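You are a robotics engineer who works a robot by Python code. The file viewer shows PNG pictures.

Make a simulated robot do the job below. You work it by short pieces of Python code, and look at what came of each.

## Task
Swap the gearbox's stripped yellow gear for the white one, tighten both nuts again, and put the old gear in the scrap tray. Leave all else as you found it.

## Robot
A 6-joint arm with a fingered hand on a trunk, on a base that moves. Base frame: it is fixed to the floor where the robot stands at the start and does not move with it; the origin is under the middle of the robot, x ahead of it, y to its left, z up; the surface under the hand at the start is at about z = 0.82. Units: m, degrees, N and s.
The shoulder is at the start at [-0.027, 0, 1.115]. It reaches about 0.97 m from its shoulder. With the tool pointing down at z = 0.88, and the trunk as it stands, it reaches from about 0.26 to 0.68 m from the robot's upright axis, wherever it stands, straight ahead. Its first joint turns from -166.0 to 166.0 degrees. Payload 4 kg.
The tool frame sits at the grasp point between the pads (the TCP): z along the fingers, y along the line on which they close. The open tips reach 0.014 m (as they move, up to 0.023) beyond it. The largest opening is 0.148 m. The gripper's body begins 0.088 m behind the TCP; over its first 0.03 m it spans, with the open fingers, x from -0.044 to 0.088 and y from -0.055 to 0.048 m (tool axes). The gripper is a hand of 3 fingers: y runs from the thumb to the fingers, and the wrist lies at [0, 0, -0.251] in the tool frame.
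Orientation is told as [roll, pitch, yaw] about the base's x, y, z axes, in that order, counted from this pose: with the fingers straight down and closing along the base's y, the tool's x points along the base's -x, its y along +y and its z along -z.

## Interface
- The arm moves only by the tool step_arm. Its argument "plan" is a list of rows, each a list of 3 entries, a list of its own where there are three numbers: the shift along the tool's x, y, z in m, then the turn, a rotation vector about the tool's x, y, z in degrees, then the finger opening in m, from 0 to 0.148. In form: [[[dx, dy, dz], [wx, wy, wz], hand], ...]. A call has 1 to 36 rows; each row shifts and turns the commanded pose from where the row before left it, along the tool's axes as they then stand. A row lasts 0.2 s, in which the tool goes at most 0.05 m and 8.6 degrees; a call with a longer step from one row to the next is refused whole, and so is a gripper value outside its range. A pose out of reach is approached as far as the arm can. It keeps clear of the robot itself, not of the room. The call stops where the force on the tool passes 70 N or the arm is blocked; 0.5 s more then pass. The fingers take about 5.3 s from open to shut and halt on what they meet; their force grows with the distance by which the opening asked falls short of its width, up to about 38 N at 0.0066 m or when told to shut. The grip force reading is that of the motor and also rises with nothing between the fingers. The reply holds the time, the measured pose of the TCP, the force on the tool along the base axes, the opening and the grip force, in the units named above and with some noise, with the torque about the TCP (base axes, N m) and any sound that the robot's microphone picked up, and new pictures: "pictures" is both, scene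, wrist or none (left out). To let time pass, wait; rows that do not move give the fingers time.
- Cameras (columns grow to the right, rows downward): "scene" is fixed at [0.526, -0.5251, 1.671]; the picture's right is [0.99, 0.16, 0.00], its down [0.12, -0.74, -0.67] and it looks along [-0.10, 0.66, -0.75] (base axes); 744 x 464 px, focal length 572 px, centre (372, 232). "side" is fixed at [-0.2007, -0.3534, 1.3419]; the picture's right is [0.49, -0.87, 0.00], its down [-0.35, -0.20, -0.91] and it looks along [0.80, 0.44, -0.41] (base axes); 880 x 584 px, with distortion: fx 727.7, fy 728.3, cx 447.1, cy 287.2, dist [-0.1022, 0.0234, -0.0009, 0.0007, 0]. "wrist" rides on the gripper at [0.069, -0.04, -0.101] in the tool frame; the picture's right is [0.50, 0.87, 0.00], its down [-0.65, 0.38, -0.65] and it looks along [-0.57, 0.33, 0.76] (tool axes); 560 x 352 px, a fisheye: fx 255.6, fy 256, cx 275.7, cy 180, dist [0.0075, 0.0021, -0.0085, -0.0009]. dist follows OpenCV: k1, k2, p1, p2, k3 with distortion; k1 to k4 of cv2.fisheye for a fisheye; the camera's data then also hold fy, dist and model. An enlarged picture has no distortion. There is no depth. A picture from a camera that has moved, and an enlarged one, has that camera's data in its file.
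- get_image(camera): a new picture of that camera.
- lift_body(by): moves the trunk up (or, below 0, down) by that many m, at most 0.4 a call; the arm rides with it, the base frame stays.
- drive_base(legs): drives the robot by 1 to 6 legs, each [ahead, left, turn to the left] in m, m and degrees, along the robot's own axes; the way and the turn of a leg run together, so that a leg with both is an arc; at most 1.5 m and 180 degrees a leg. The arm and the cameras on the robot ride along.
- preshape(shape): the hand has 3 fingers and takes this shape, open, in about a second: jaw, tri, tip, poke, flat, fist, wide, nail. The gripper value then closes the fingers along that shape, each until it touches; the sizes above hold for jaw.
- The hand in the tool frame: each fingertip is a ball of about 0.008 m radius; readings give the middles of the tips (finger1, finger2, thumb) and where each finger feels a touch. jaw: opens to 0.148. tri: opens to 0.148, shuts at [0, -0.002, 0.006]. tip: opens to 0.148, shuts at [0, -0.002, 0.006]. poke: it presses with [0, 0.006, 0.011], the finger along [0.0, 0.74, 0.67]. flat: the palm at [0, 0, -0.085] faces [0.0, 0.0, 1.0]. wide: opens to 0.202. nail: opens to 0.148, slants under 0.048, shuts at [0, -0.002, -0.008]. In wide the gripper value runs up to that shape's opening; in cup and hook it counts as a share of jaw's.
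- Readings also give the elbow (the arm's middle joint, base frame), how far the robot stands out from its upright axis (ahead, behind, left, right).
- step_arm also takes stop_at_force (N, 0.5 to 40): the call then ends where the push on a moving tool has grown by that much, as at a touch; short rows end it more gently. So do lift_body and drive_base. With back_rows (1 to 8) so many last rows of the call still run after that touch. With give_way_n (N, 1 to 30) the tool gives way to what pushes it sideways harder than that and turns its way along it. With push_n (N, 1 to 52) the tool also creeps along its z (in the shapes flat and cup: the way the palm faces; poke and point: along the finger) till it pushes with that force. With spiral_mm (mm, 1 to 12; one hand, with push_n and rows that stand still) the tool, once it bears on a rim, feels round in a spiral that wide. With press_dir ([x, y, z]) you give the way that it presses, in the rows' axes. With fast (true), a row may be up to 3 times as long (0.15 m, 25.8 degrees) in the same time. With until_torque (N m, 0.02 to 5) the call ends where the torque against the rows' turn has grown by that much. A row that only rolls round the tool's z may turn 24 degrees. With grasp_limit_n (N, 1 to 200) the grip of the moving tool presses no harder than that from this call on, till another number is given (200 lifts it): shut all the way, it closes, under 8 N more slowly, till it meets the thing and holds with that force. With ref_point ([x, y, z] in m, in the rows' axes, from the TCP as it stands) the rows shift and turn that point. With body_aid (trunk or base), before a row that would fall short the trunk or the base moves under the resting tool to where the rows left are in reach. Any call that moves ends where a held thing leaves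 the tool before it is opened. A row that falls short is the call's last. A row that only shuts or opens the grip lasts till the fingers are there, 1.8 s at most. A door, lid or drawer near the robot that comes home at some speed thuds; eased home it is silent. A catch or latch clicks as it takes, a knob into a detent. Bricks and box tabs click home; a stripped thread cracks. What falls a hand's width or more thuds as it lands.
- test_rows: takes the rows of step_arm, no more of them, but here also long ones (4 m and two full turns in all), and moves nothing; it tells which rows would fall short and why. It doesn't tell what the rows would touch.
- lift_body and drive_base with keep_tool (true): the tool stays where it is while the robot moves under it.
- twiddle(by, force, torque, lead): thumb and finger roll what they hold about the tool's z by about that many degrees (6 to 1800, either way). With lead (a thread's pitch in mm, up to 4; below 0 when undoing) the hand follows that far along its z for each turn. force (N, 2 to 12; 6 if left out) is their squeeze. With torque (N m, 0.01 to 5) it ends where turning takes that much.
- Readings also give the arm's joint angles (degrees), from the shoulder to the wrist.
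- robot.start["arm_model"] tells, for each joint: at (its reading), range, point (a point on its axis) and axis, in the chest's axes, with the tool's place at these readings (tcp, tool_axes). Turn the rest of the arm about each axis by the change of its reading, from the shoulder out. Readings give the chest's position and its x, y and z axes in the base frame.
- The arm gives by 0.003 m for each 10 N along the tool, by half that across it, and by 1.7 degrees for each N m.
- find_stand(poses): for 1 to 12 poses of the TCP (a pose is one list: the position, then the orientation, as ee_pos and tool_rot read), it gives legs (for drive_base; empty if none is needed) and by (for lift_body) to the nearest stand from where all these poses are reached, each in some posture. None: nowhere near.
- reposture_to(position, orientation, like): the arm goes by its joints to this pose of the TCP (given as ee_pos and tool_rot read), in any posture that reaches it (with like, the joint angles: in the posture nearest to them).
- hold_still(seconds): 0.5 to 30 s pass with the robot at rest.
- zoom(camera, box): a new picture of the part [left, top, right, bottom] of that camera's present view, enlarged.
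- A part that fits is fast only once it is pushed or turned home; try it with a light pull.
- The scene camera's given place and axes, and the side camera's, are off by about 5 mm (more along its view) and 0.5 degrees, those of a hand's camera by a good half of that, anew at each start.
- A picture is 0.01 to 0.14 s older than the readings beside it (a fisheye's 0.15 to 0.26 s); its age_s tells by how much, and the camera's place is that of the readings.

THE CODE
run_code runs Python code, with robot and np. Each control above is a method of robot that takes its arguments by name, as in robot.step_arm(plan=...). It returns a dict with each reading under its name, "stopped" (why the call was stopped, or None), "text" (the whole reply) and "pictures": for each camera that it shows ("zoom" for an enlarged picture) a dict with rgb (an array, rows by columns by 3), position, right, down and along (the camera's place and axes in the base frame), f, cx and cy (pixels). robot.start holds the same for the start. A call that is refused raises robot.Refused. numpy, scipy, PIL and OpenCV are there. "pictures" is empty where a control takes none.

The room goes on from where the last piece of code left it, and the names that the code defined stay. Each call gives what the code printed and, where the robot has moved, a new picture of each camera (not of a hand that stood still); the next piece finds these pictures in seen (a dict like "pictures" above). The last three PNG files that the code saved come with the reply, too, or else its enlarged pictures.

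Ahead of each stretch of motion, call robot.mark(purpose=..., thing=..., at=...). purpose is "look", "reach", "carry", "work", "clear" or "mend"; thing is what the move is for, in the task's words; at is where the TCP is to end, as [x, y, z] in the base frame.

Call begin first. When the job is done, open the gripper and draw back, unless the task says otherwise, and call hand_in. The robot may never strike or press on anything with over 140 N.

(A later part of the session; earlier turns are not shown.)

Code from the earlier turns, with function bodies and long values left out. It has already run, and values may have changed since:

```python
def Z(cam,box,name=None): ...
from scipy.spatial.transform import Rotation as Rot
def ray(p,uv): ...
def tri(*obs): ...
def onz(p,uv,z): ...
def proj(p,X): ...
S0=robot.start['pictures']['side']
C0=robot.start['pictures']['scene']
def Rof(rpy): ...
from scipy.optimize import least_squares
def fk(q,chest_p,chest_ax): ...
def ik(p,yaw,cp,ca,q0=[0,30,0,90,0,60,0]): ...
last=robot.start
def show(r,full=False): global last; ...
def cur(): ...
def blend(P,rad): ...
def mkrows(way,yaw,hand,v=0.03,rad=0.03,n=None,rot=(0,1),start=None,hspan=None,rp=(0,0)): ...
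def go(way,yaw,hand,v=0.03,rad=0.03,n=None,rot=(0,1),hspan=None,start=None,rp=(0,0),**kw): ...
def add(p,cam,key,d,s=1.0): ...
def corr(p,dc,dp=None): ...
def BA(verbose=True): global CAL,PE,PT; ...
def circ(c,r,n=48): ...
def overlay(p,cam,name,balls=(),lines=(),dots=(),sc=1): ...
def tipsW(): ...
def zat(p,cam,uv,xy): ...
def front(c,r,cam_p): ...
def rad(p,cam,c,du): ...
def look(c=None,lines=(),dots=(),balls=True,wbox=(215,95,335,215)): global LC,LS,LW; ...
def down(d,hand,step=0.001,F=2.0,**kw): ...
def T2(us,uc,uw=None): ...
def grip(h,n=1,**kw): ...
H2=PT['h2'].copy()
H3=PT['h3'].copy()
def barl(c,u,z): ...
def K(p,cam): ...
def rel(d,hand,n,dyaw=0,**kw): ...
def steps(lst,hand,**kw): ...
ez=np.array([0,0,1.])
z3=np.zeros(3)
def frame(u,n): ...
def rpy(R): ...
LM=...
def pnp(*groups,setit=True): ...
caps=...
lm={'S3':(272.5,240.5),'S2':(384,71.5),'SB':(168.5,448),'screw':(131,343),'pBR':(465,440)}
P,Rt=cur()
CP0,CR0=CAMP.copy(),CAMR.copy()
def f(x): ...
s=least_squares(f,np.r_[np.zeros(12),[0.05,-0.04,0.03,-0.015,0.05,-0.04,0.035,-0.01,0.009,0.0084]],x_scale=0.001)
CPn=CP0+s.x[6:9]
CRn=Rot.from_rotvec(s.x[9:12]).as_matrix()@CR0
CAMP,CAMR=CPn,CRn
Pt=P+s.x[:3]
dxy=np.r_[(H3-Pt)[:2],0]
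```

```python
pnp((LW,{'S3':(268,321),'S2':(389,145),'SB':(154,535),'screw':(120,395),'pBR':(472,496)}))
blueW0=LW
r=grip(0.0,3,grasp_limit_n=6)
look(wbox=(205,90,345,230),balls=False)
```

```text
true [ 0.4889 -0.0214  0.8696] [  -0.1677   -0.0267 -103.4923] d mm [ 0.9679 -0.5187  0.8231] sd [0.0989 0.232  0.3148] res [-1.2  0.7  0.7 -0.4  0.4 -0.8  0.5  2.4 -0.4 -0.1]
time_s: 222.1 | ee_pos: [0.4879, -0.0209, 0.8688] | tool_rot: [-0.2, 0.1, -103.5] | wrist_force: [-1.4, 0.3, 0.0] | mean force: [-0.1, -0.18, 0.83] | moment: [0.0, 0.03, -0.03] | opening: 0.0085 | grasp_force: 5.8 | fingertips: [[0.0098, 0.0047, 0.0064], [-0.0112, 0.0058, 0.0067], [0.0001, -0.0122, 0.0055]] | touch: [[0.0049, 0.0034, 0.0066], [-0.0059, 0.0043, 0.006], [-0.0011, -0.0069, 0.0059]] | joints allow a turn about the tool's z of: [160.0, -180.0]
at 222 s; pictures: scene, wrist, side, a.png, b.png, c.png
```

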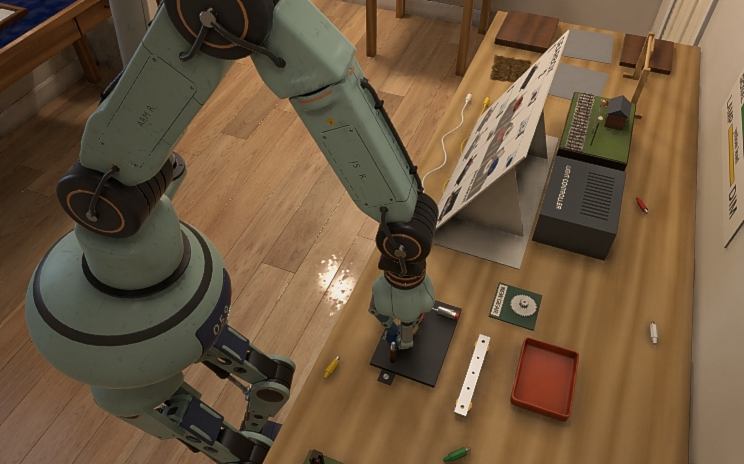

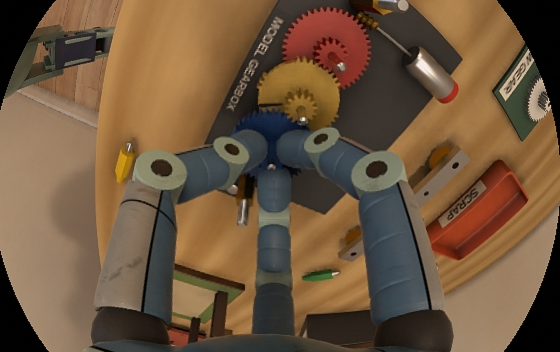

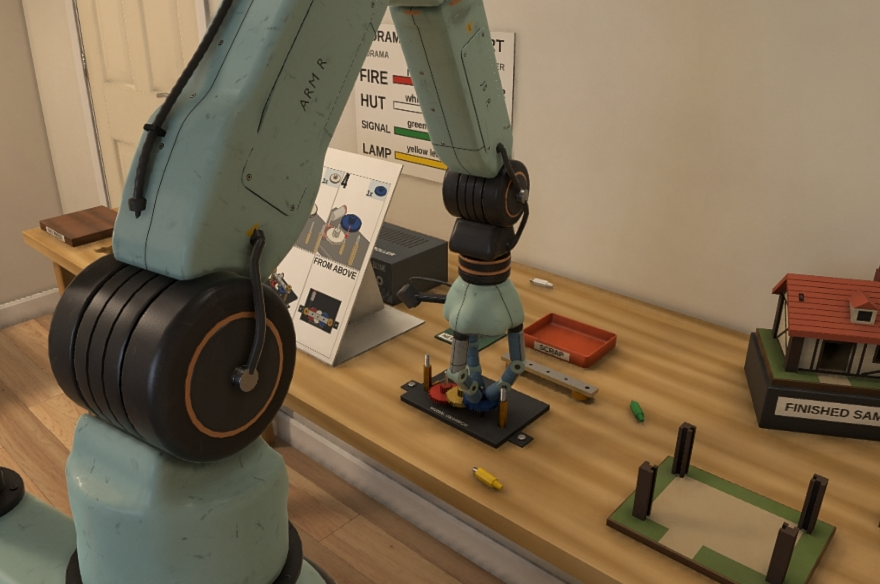

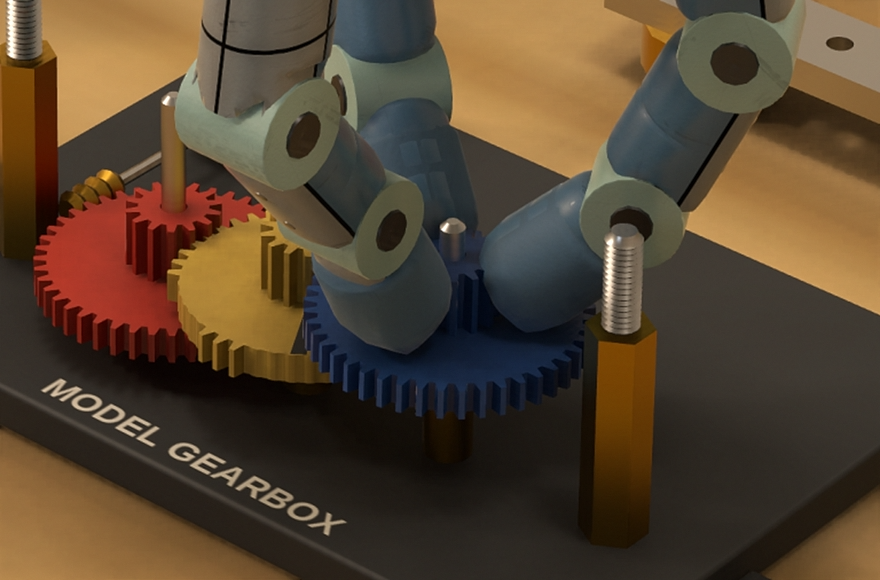

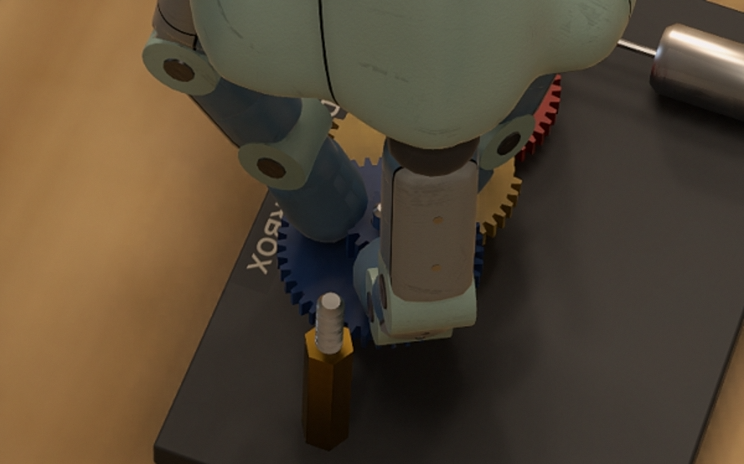

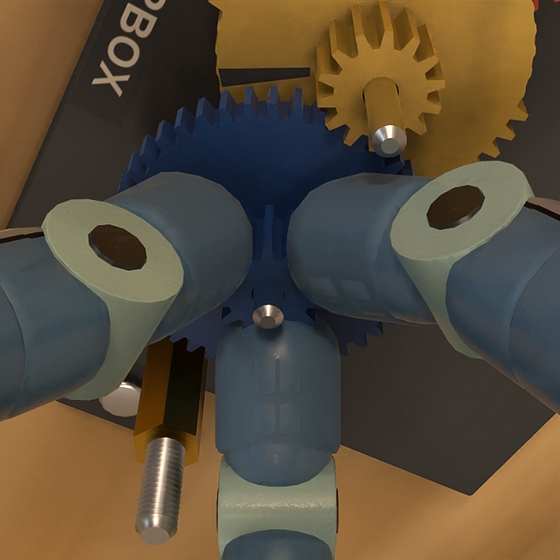

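```python
BR=np.array([0.520,-0.150,0.8208])
robot.mark(purpose='carry',thing='blue gear',at=[BR[0],BR[1],0.840])
r=steps([(0.001*ez,z3),(0.002*ez,z3)]+[(0.003*ez,z3)]*8,0.0,stop_at_force=5)
look(wbox=(205,90,345,230),balls=False)
```

```text
time_s: 224.4 | ee_pos: [0.4875, -0.0224, 0.8944] | tool_rot: [-0.2, 0.1, -103.5] | wrist_force: [-0.7, 0.3, -0.1] | moment: [0.01, -0.02, 0.0] | opening: 0.0084 | grasp_force: 6.2 | fingertips: [[0.0098, 0.0047, 0.0064], [-0.0118, 0.0062, 0.0059], [0.0001, -0.0122, 0.0055]] | touch: [[0.0048, 0.0032, 0.0064], [-0.0055, 0.0031, 0.0056], [-0.001, -0.0067, 0.0058]] | joints allow a turn about the tool's z of: [160.0, -180.0]
at 224 s; pictures: scene, wrist, side, a.png, b.png, c.png
```

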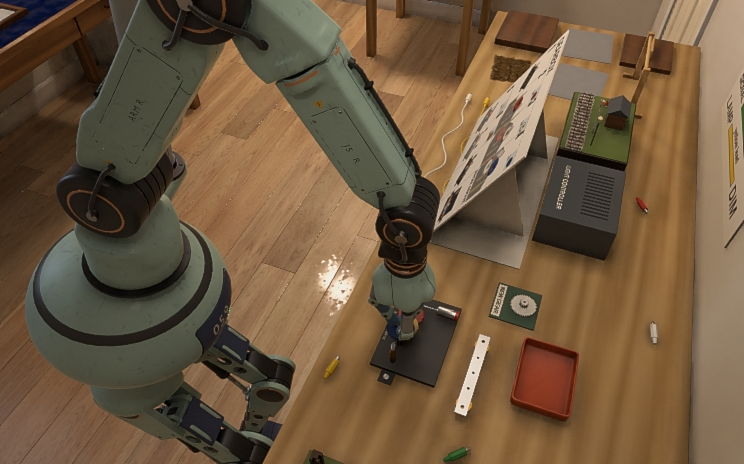

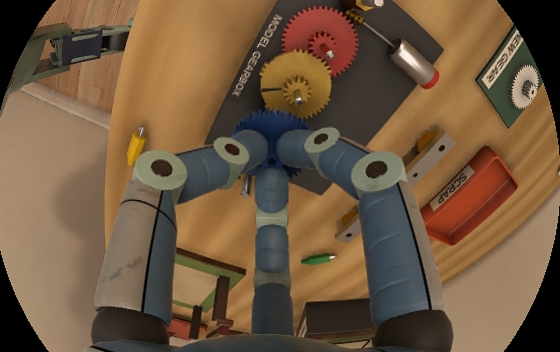

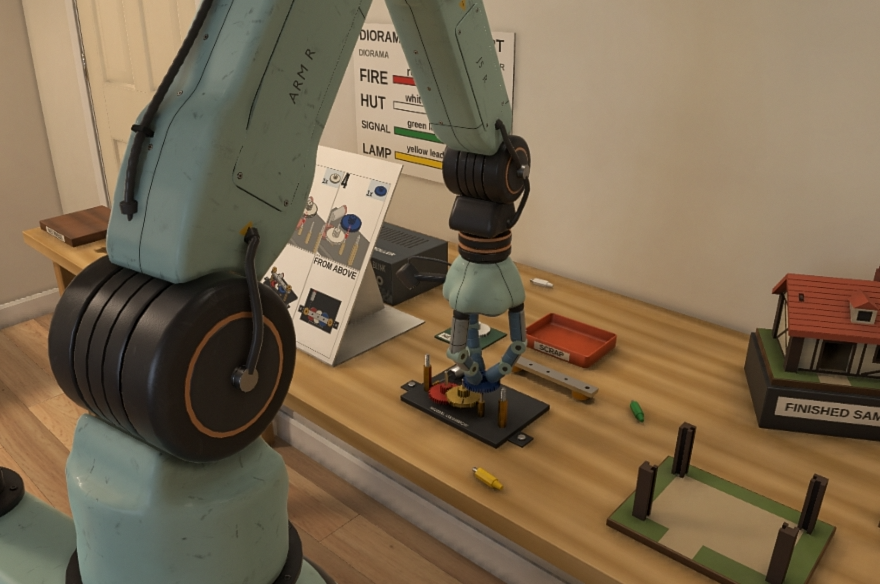

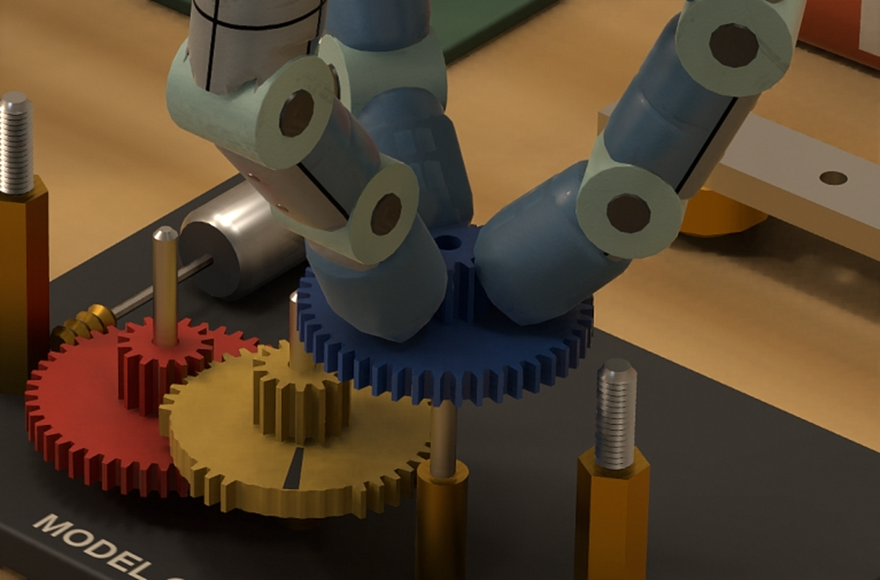

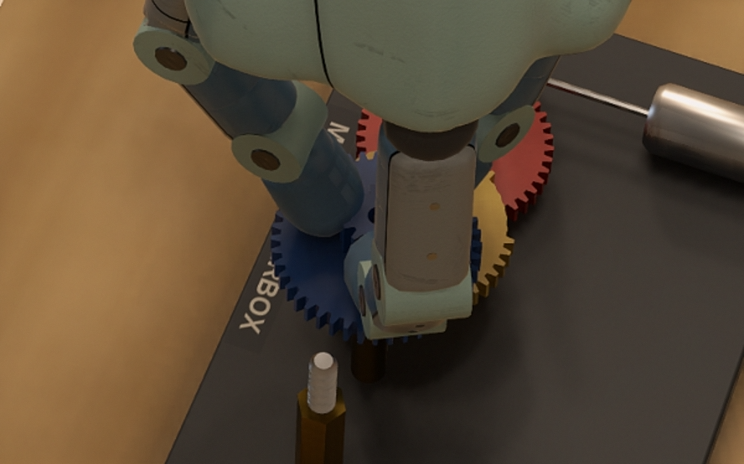

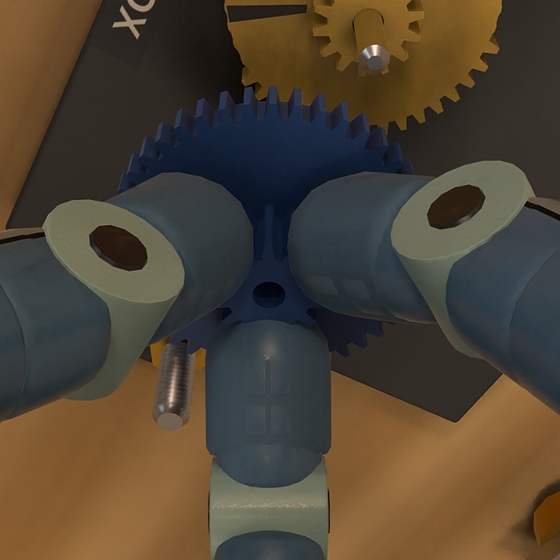

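```python
blueW1=LW;blueS1=LS
P,_=cur()
r=go([[P[0],P[1],0.93],[BR[0],BR[1],0.915],[BR[0],BR[1],0.8445]],-103.5,0.0,v=0.02,rad=0.02)
if not r['stopped']: r=down(0.010,0.0)
look(wbox=(205,90,345,230),balls=False)
```

```text
time_s: 228.1 | ee_pos: [0.5192, -0.1503, 0.8458] | tool_rot: [-0.2, -0.2, -103.3] | wrist_force: [-0.2, 0.0, -0.7] | moment: [-0.01, -0.03, 0.03] | opening: 0.0085 | grasp_force: 6.3 | fingertips: [[0.0098, 0.0047, 0.0064], [-0.011, 0.0067, 0.0056], [0.0001, -0.0122, 0.0055]] | touch: [[0.0049, 0.0034, 0.0057], [-0.0061, 0.0045, 0.0066], [-0.0009, -0.0067, 0.0056]] | joints allow a turn about the tool's z of: [180.0, -160.0]
time_s: 230.4 | ee_pos: [0.5195, -0.15, 0.8412] | tool_rot: [-0.1, -0.2, -103.3] | wrist_force: [-0.3, 0.0, 0.3] | moment: [0.0, -0.01, -0.02] | opening: 0.0089 | grasp_force: 6.3 | fingertips: [[0.0105, 0.0056, 0.0057], [-0.011, 0.0067, 0.0056], [0.0001, -0.0122, 0.0055]] | touch: [[0.005, 0.0033, 0.0056], [-0.0059, 0.0035, 0.0067], [-0.0006, -0.0082, 0.0072]] | joints allow a turn about the tool's z of: [180.0, -160.0] | stopped in row 9: the force on the tool changed by as much as was asked; the commanded pose now lies on the row's line, as far along as the tool got
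at 230 s; pictures: scene, wrist, side, a.png, b.png, c.png
```

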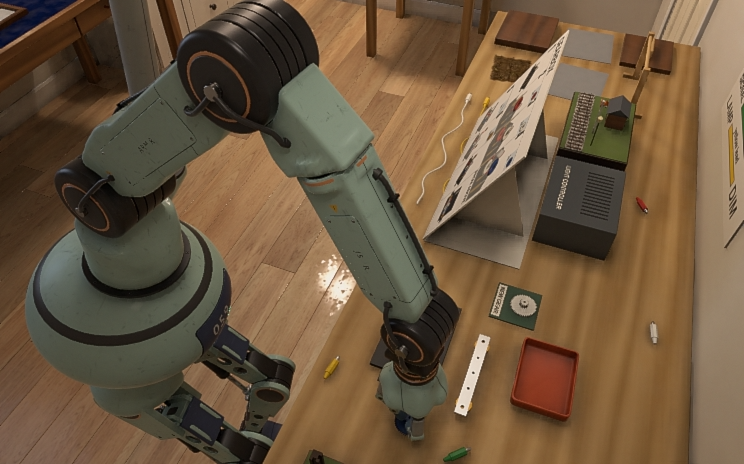

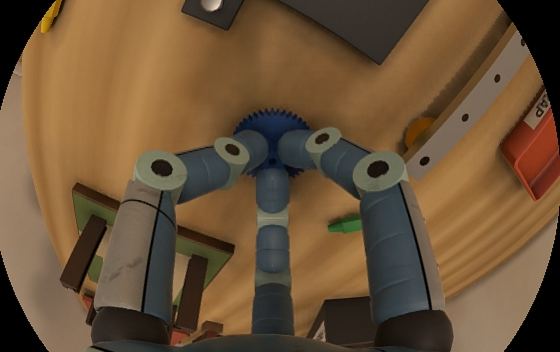

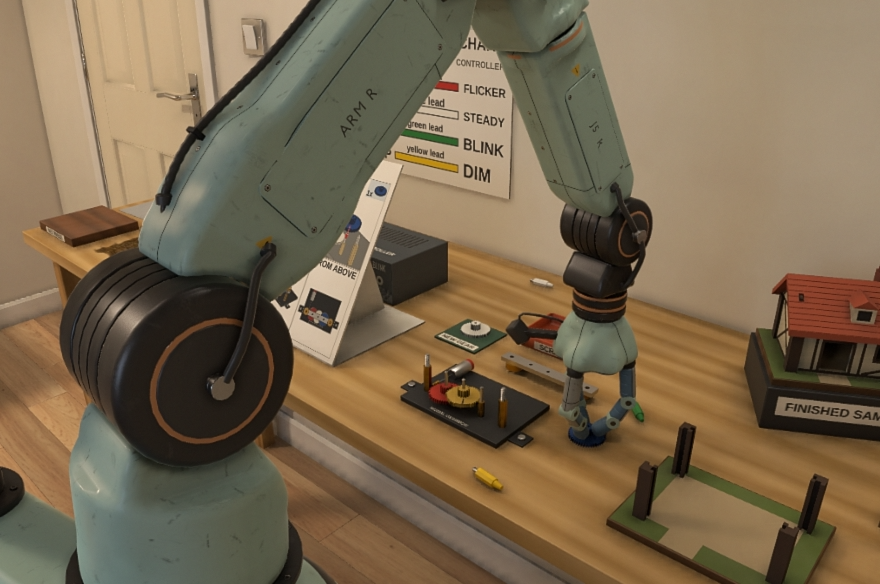

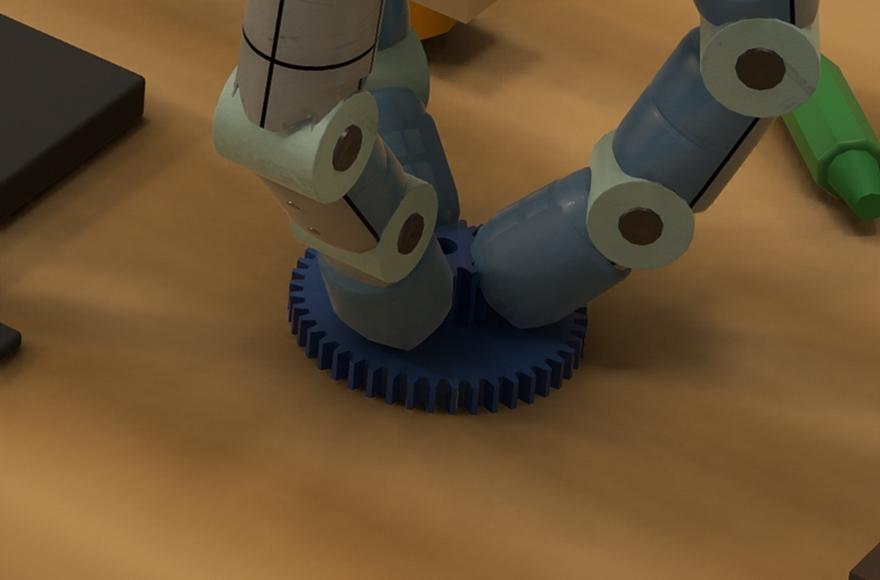

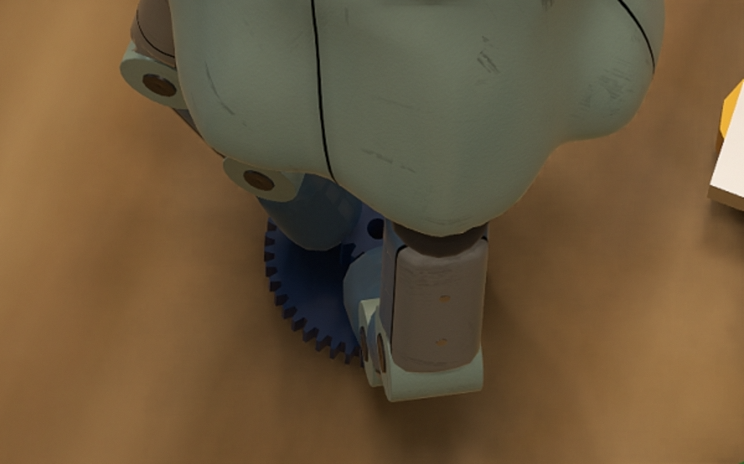

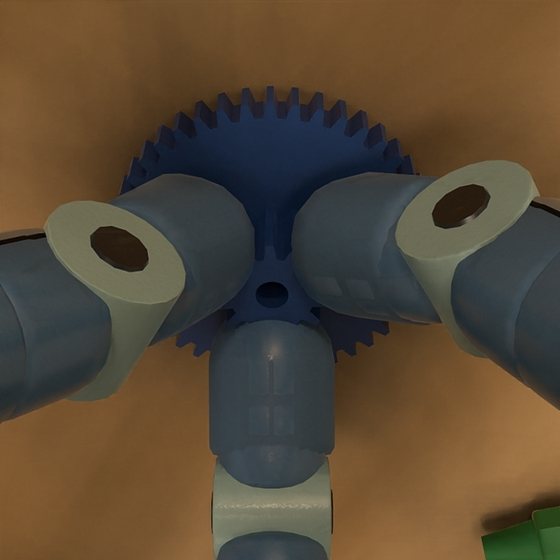

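```python
print(T2((446,246),(378,229)))
def go(way,yaw,hand,v=0.03,rad=0.03,n=None,rot=(0,1),hspan=None,start=None,rp=(0,0),still=0,**kw):
    rows=mkrows(way,yaw,hand,v,rad,n,rot,start,hspan,rp)+[[[0,0,0],[0,0,0],float(hand)]]*still
    return show(robot.step_arm(plan=rows,**kw))
P,_=cur()
robot.mark(purpose='clear',thing='blue gear',at=P.tolist())
r=grip(0.023)
robot.mark(purpose='reach',thing='stripped yellow gear',at=[H2[0],H2[1],0.862])
r=go([[P[0],P[1],0.92],[H2[0],H2[1],0.925],[H2[0],H2[1],0.876]],-103.5,0.023,v=0.025,rad=0.025,still=1)
look(wbox=(205,90,345,230),dots=[LM['S1'],LM['S2'],LM['S3'],LM['SB']],balls=False)
```

```text
(array([ 0.5205, -0.1509,  0.836 ]), [0.15, 0.15])
time_s: 231.4 | ee_pos: [0.5195, -0.15, 0.8412] | tool_rot: [-0.1, -0.2, -103.3] | wrist_force: [0.1, -0.8, 0.5] | mean force: [-0.28, -0.03, 0.45] | moment: [-0.02, 0.0, -0.02] | opening: 0.0236 | grasp_force: 0.0 | fingertips: [[0.0156, 0.0088, 0.0059], [-0.0173, 0.0086, 0.0055], [-0.0001, -0.0201, 0.006]] | joints allow a turn about the tool's z of: [180.0, -160.0]
time_s: 235.1 | ee_pos: [0.4954, 0.0056, 0.8748] | tool_rot: [0.5, 0.2, -104.0] | wrist_force: [1.0, 0.4, 0.4] | moment: [0.02, 0.01, 0.02] | opening: 0.0237 | grasp_force: 0.1 | fingertips: [[0.0156, 0.0088, 0.0059], [-0.0173, 0.0103, 0.0058], [-0.0001, -0.0201, 0.006]] | joints allow a turn about the tool's z of: [150.0, -180.0]
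at 235 s; pictures: scene, wrist, side, a.png, b.png, c.png
```

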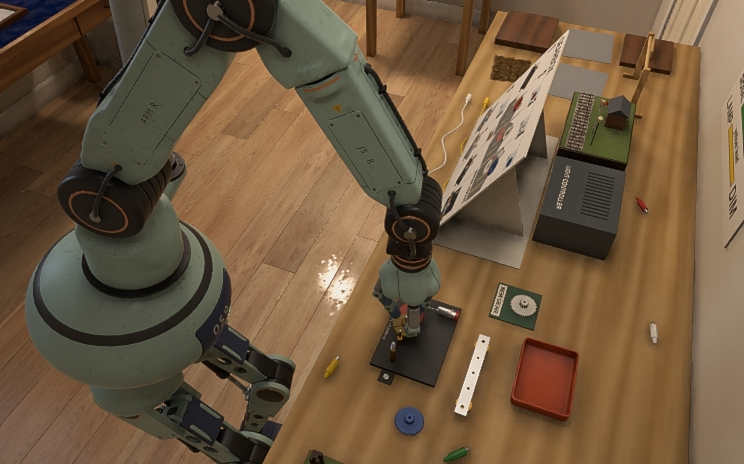

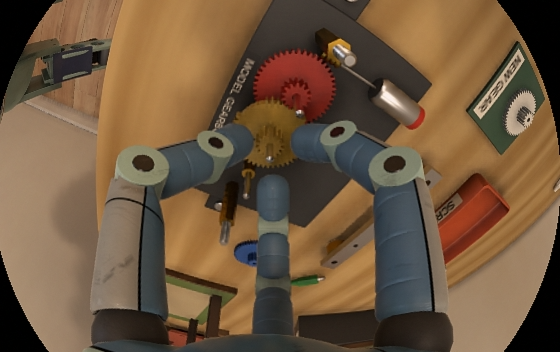

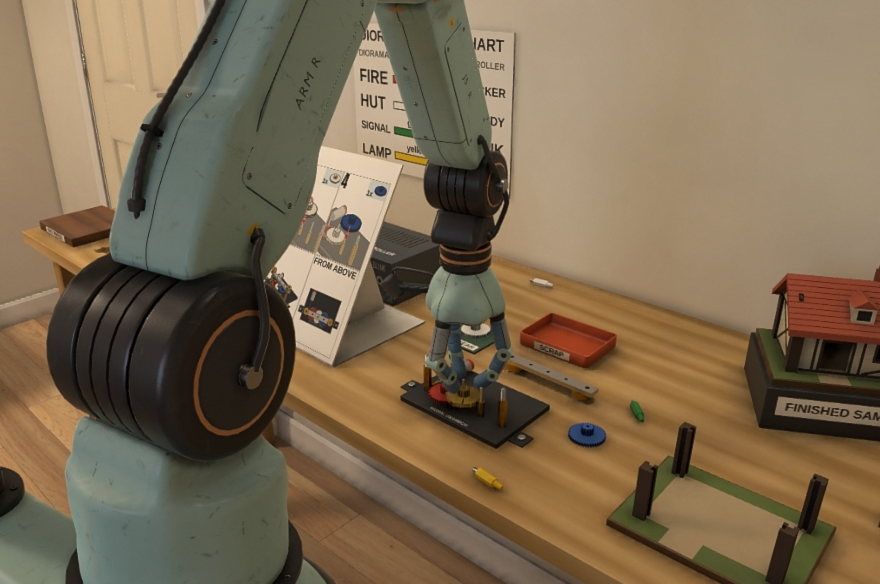

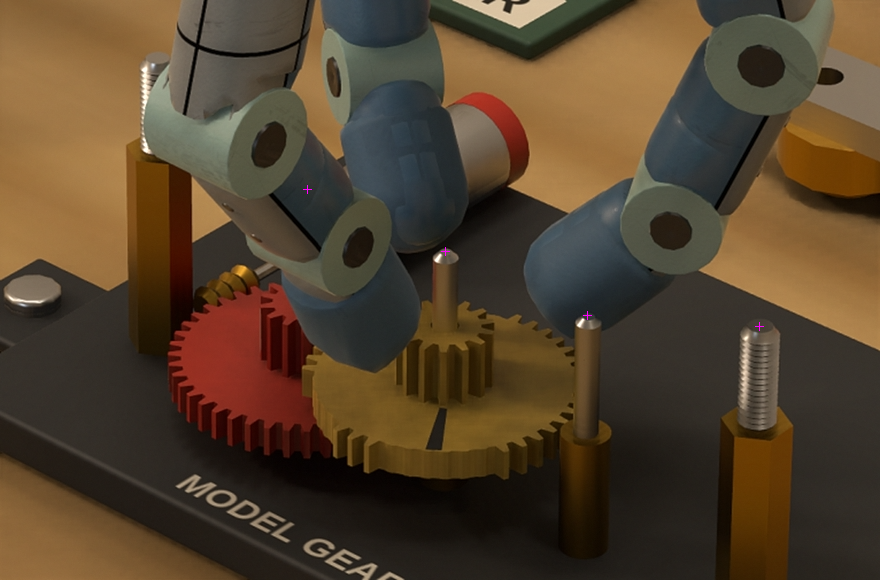

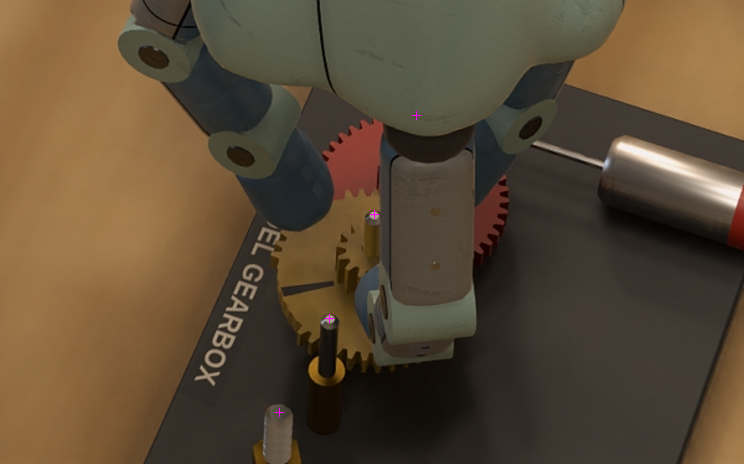

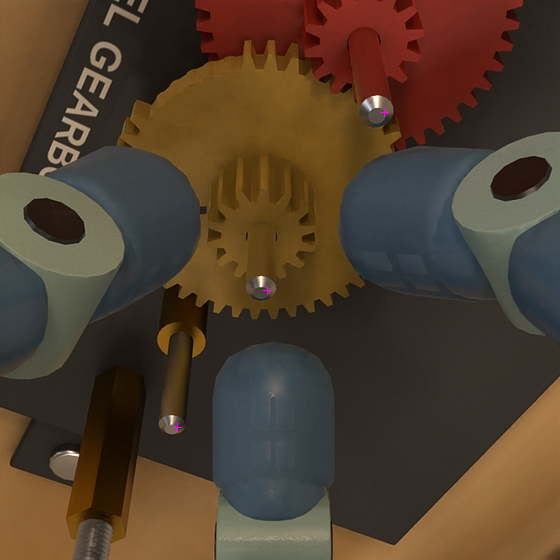

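```python
def intool(p,uv,z):
    q=dict(p);q.update(position=CAMP,right=CAMR[:,0],down=CAMR[:,1],along=CAMR[:,2]);return onz(q,uv,z)
GC=intool(LW,(270.5,293),0.0043);print(GC)
Pt,Rt=pnp((LW,{'S1':(376.5,115.5),'S2':(261,291.5),'S3':(171.5,427),'pBR':(396,545)}))
dxy=np.r_[(H2-(Pt+Rt@GC))[:2],0];print(dxy)
def fixrot(yaw,Rt): return np.degrees(Rot.from_matrix(Rof([0,0,yaw])@Rt.T).as_rotvec())
w=fixrot(-103.5,Rt)
r=steps([(dxy/2-0.003*ez,w/2),(dxy/2-0.003*ez,w/2),(-0.0025*ez,z3),(-0.0015*ez,z3)]+[(-0.0008*ez,z3)]*9,0.023,stop_at_force=2.0)
if r['ee_pos'][2]<0.8635: r=grip(0.0,3,grasp_limit_n=6)
look(wbox=(205,90,345,230),balls=False)
```

```text
[-0.0008 -0.0002  0.0043]
true [0.4961 0.0065 0.8754] [   0.4312    0.169  -103.9726] d mm [0.6972 0.871  0.5663] sd [0.1128 0.2634 0.4076] res [-0.2 -0.4  0.1  0.   0.3  0.6 -0.8 -0.6]
[-0.0012 -0.0002  0.    ]
time_s: 237.4 | ee_pos: [0.4958, 0.0061, 0.8615] | tool_rot: [-0.1, 0.0, -103.4] | wrist_force: [-0.5, 1.1, 0.6] | moment: [0.01, -0.01, -0.02] | opening: 0.0234 | grasp_force: 0.0 | fingertips: [[0.0156, 0.0088, 0.0059], [-0.0173, 0.0103, 0.0058], [-0.0001, -0.0201, 0.006]] | joints allow a turn about the tool's z of: [160.0, -180.0] | stopped in row 9: the force on the tool changed by as much as was asked; the commanded pose now lies on the row's line, as far along as the tool got
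time_s: 239.3 | ee_pos: [0.4955, 0.0062, 0.8617] | tool_rot: [-0.1, 0.0, -103.4] | wrist_force: [-2.1, 0.4, 1.4] | mean force: [-0.62, -0.03, 0.95] | moment: [0.02, 0.06, 0.0] | opening: 0.0091 | grasp_force: 5.7 | fingertips: [[0.0108, 0.0055, 0.0054], [-0.0111, 0.0057, 0.0059], [0.0004, -0.0115, 0.0061]] | touch: [[0.0052, 0.0033, 0.0059], [-0.0054, 0.0034, 0.0059], [-0.0014, -0.0079, 0.0065]] | joints allow a turn about the tool's z of: [160.0, -180.0]
at 239 s; pictures: scene, wrist, side, a.png, b.png, c.png
```

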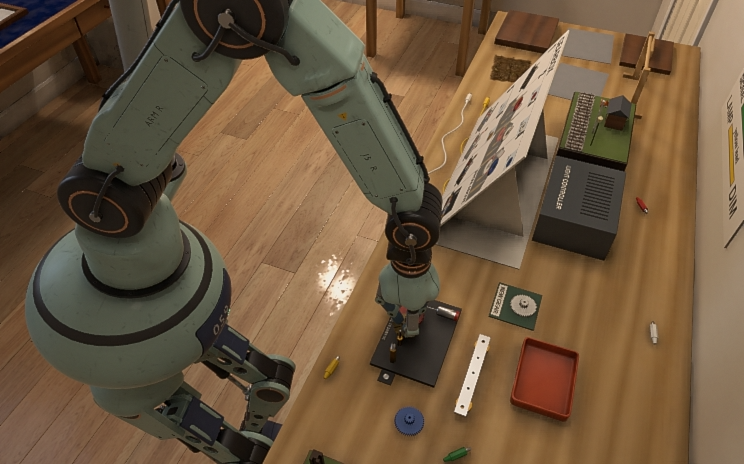

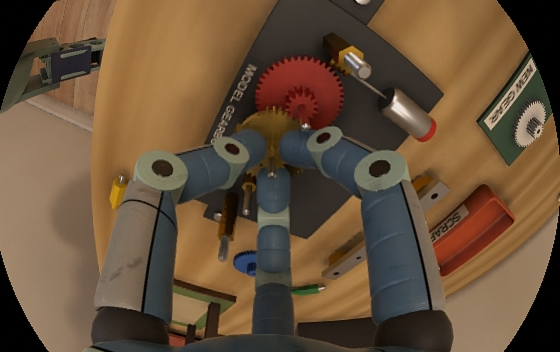

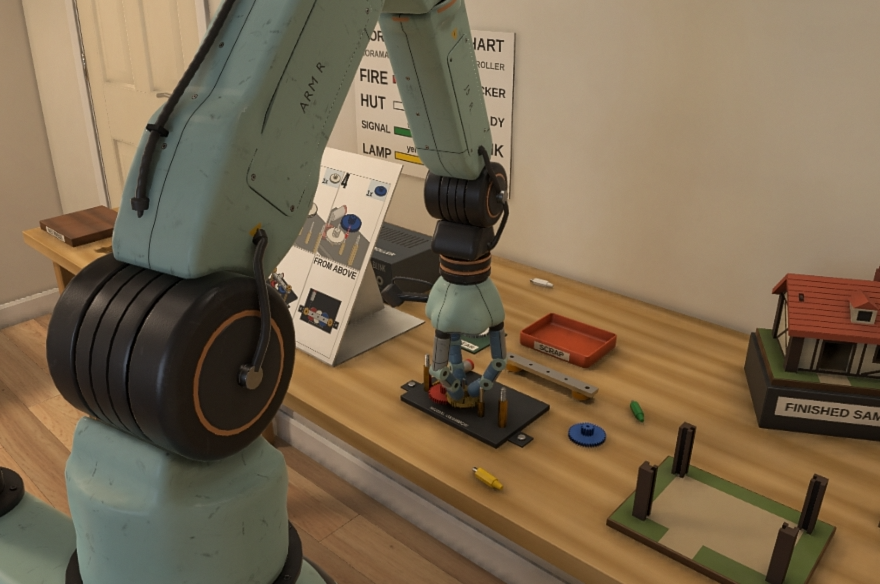

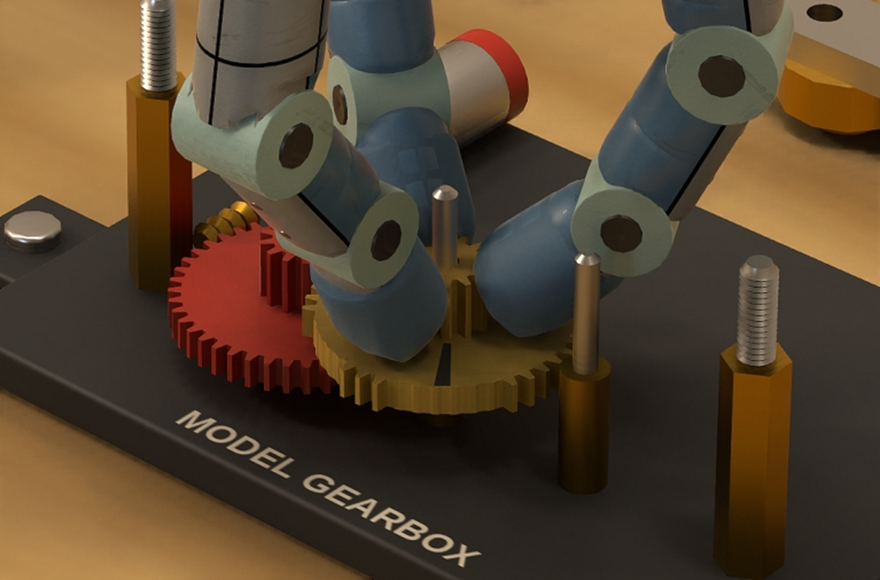

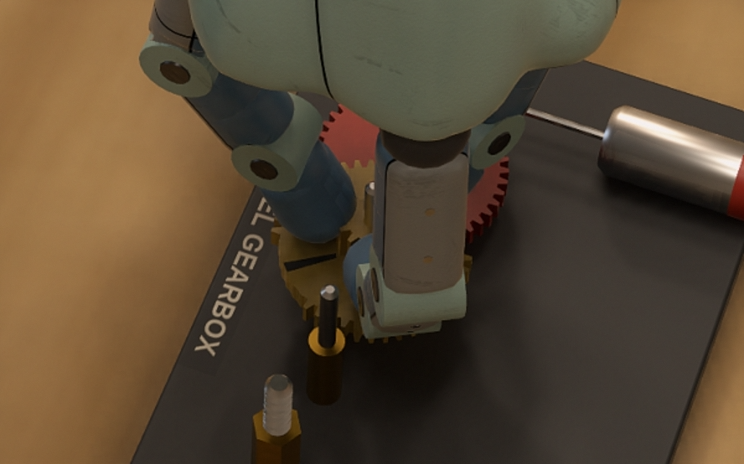

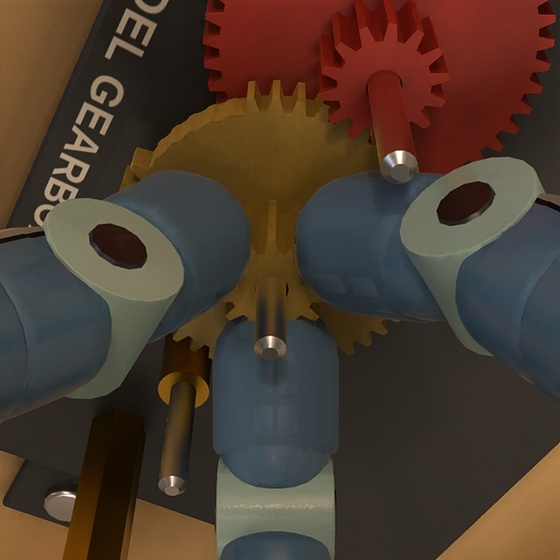

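```python
yelW=LW
robot.mark(purpose='carry',thing='stripped yellow gear',at=[0.727,-0.057,0.843])
r=steps([(0.001*ez-[0.0003,0,0],z3),(0.002*ez,z3)]+[(0.0035*ez,z3)]*9,0.0,stop_at_force=5)
look(wbox=(205,90,345,230),balls=False)
st_=Z('side',[505,300,630,383],'c.png');ct_=Z('scene',[470,330,622,425],'b.png')
```

```text
time_s: 241.9 | ee_pos: [0.4948, 0.0055, 0.8974] | tool_rot: [0.0, 0.0, -103.4] | wrist_force: [0.0, -0.1, 0.3] | moment: [-0.01, 0.0, 0.0] | opening: 0.0089 | grasp_force: 6.2 | fingertips: [[0.0108, 0.0055, 0.0054], [-0.0111, 0.0057, 0.0059], [0.0004, -0.0115, 0.0061]] | touch: [[0.0068, 0.0036, 0.0061], [-0.0048, 0.0035, 0.0061], [-0.0017, -0.0066, 0.0059]] | joints allow a turn about the tool's z of: [160.0, -180.0]
at 242 s; pictures: scene, wrist, side, a.png, c.png, b.png
```

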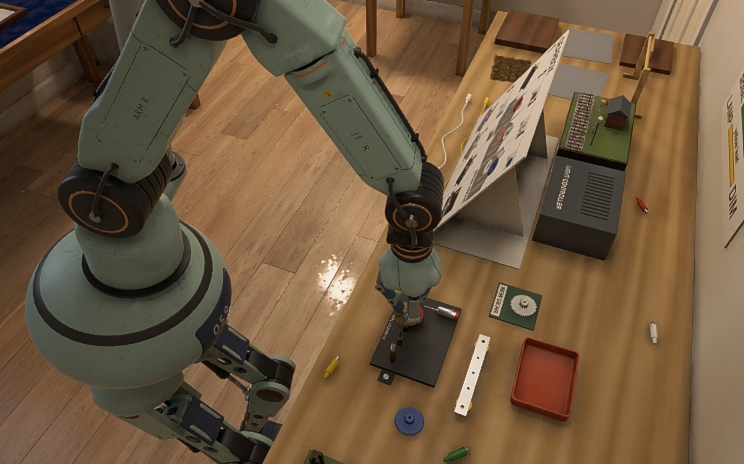

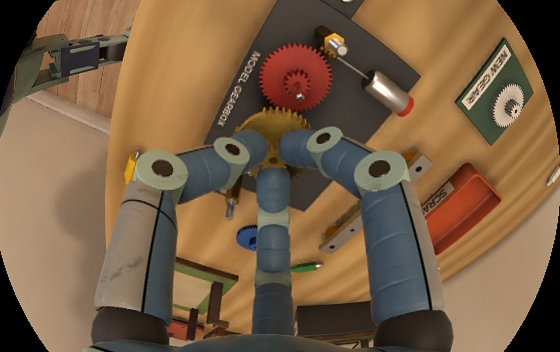

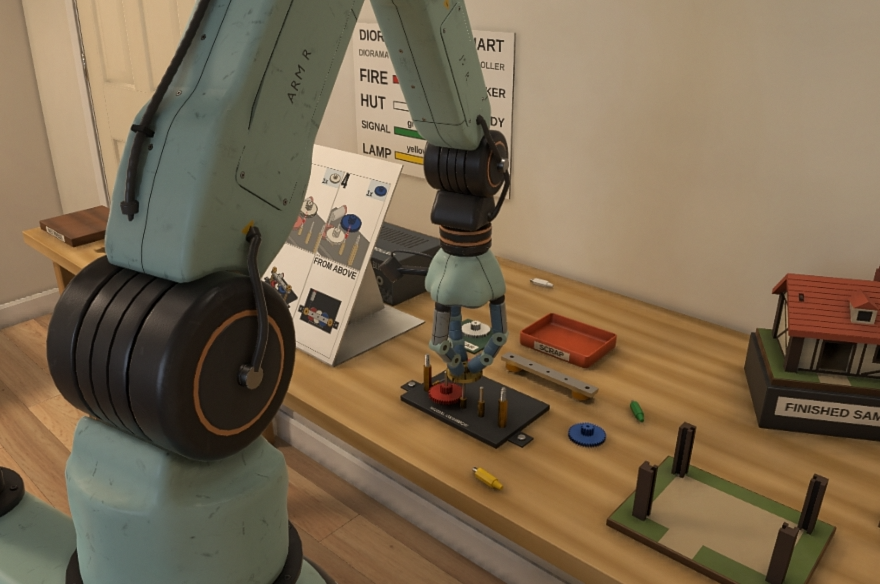

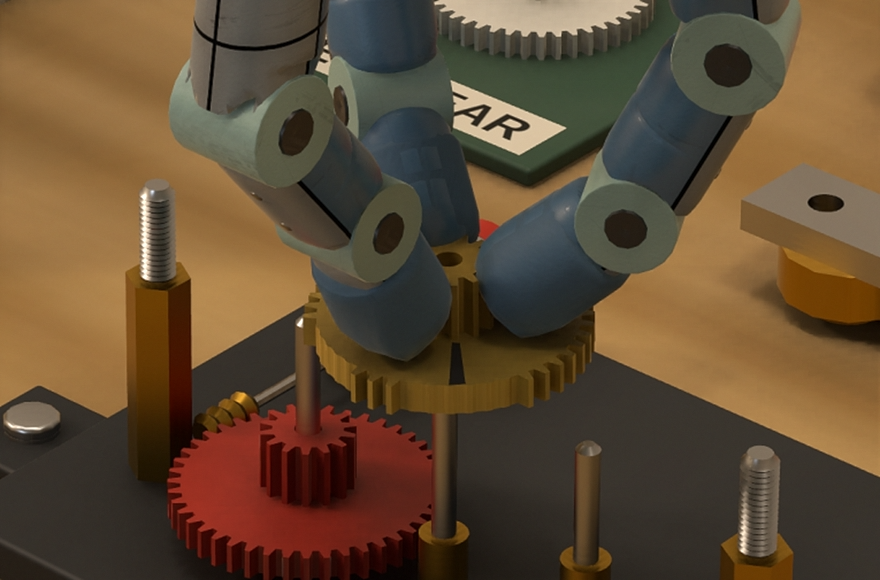

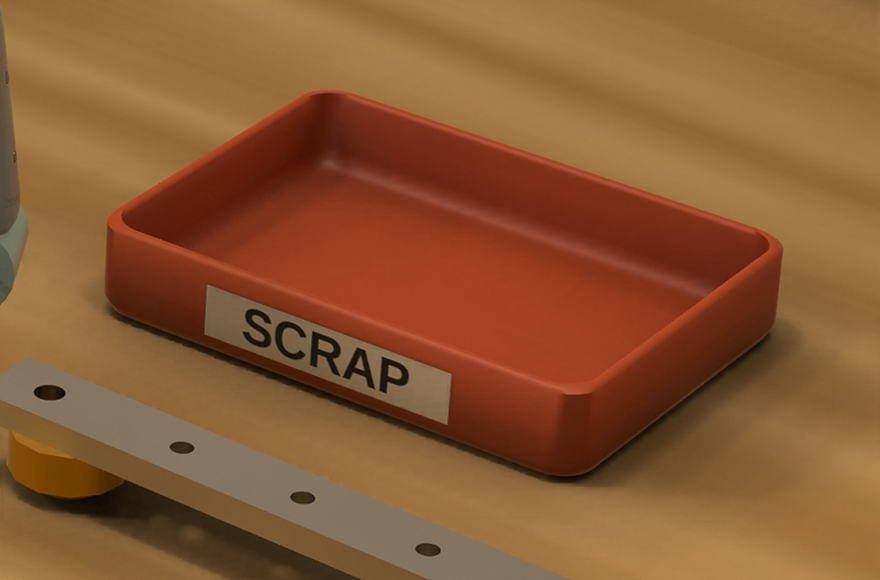

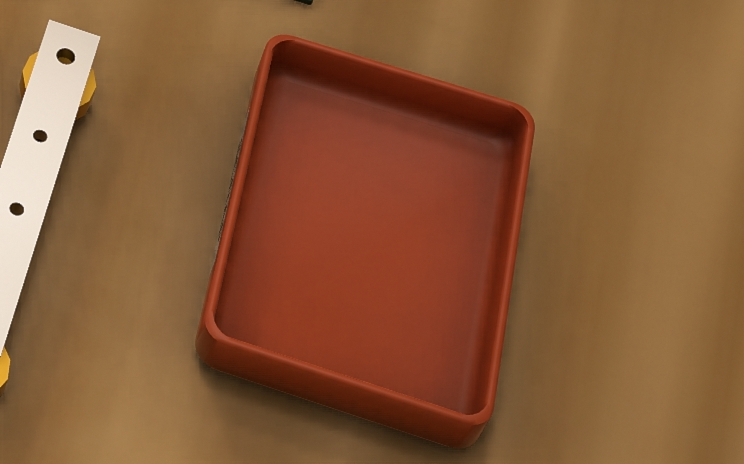

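```python
cs=[tri((K(st_,'side'),a),(K(ct_,'scene'),b)) for a,b in [((114,222),(276,41)),((326,92),(527,114)),((775,240),(484,416)),((578,388),(212,333))]]
print(cs);TRAY=np.mean([c[0] for c in cs],axis=0);print(TRAY)
for uv in [(757,428),(745,357),(631,402),(643,422)]: print(onz(K(S0,'side'),uv,0.821))
YR=np.array([0.675,-0.160,0.8208]);print(proj(K(C0,'scene'),YR),proj(K(S0,'side'),YR))
redW=Z('wrist',[255,40,345,130],'a.png');redW['tool']=cur()
```

```text
[(array([0.6958, 0.0145, 0.842 ]), [0.38, 0.38]), (array([ 0.7779, -0.0012,  0.8419]), [0.09, 0.09]), (array([ 0.7568, -0.1115,  0.842 ]), [0.16, 0.16]), (array([ 0.674 , -0.0967,  0.8423]), [0.44, 0.44])]
[ 0.7261 -0.0487  0.8421]
[ 0.6369 -0.3343  0.821 ]
[ 0.8187 -0.2925  0.821 ]
[ 0.6208 -0.1766  0.821 ]
[ 0.5829 -0.203   0.821 ]
[511.4119 443.7428] [631.7955 380.8333]
at 242 s; pictures: a.png
```

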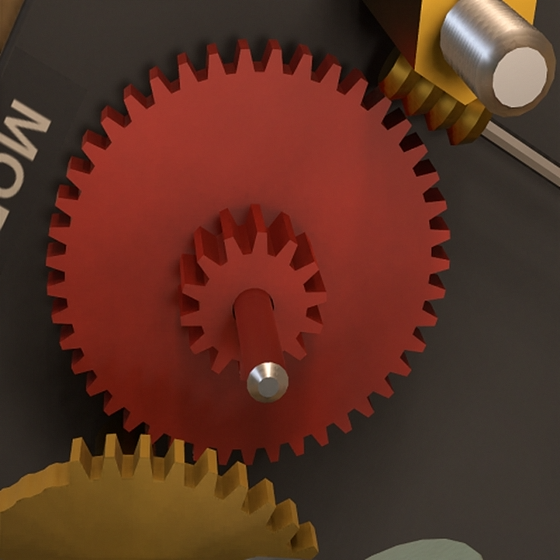

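```python
YR=np.array([0.678,-0.162,0.8208])
P,_=cur()
robot.mark(purpose='carry',thing='stripped yellow gear',at=[YR[0],YR[1],0.840])
r=go([[P[0],P[1],0.915],[YR[0],YR[1],0.905],[YR[0],YR[1],0.8445]],-100,0.0,v=0.025,rad=0.025)
if not r['stopped']: r=down(0.010,0.0)
look(wbox=(205,90,345,230),balls=False)
```

```text
time_s: 246.2 | ee_pos: [0.6775, -0.1609, 0.8431] | tool_rot: [0.0, -0.1, -100.2] | wrist_force: [-0.8, -0.6, -0.4] | moment: [0.01, 0.0, -0.01] | opening: 0.0093 | grasp_force: 5.7 | fingertips: [[0.0108, 0.0055, 0.0054], [-0.0108, 0.0058, 0.0054], [0.0004, -0.0115, 0.0061]] | touch: [[0.006, 0.0026, 0.0063], [-0.0052, 0.0042, 0.0062], [0.0, -0.0058, 0.0058]] | joints allow a turn about the tool's z of: [180.0, -160.0]
time_s: 247.8 | ee_pos: [0.6788, -0.1623, 0.8393] | tool_rot: [0.0, -0.1, -100.2] | wrist_force: [-0.1, -0.6, 1.1] | moment: [0.03, -0.03, 0.03] | opening: 0.0099 | grasp_force: 6.1 | fingertips: [[0.0104, 0.0061, 0.0058], [-0.0105, 0.0058, 0.0054], [-0.0001, -0.0123, 0.005]] | touch: [[0.0053, 0.003, 0.0061], [-0.0047, 0.0035, 0.0071], [-0.0018, -0.0054, 0.004]] | joints allow a turn about the tool's z of: [180.0, -160.0] | stopped in row 5: the force on the tool changed by as much as was asked; the commanded pose now lies on the row's line, as far along as the tool got
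at 248 s; pictures: scene, wrist, side, a.png, b.png, c.png
```

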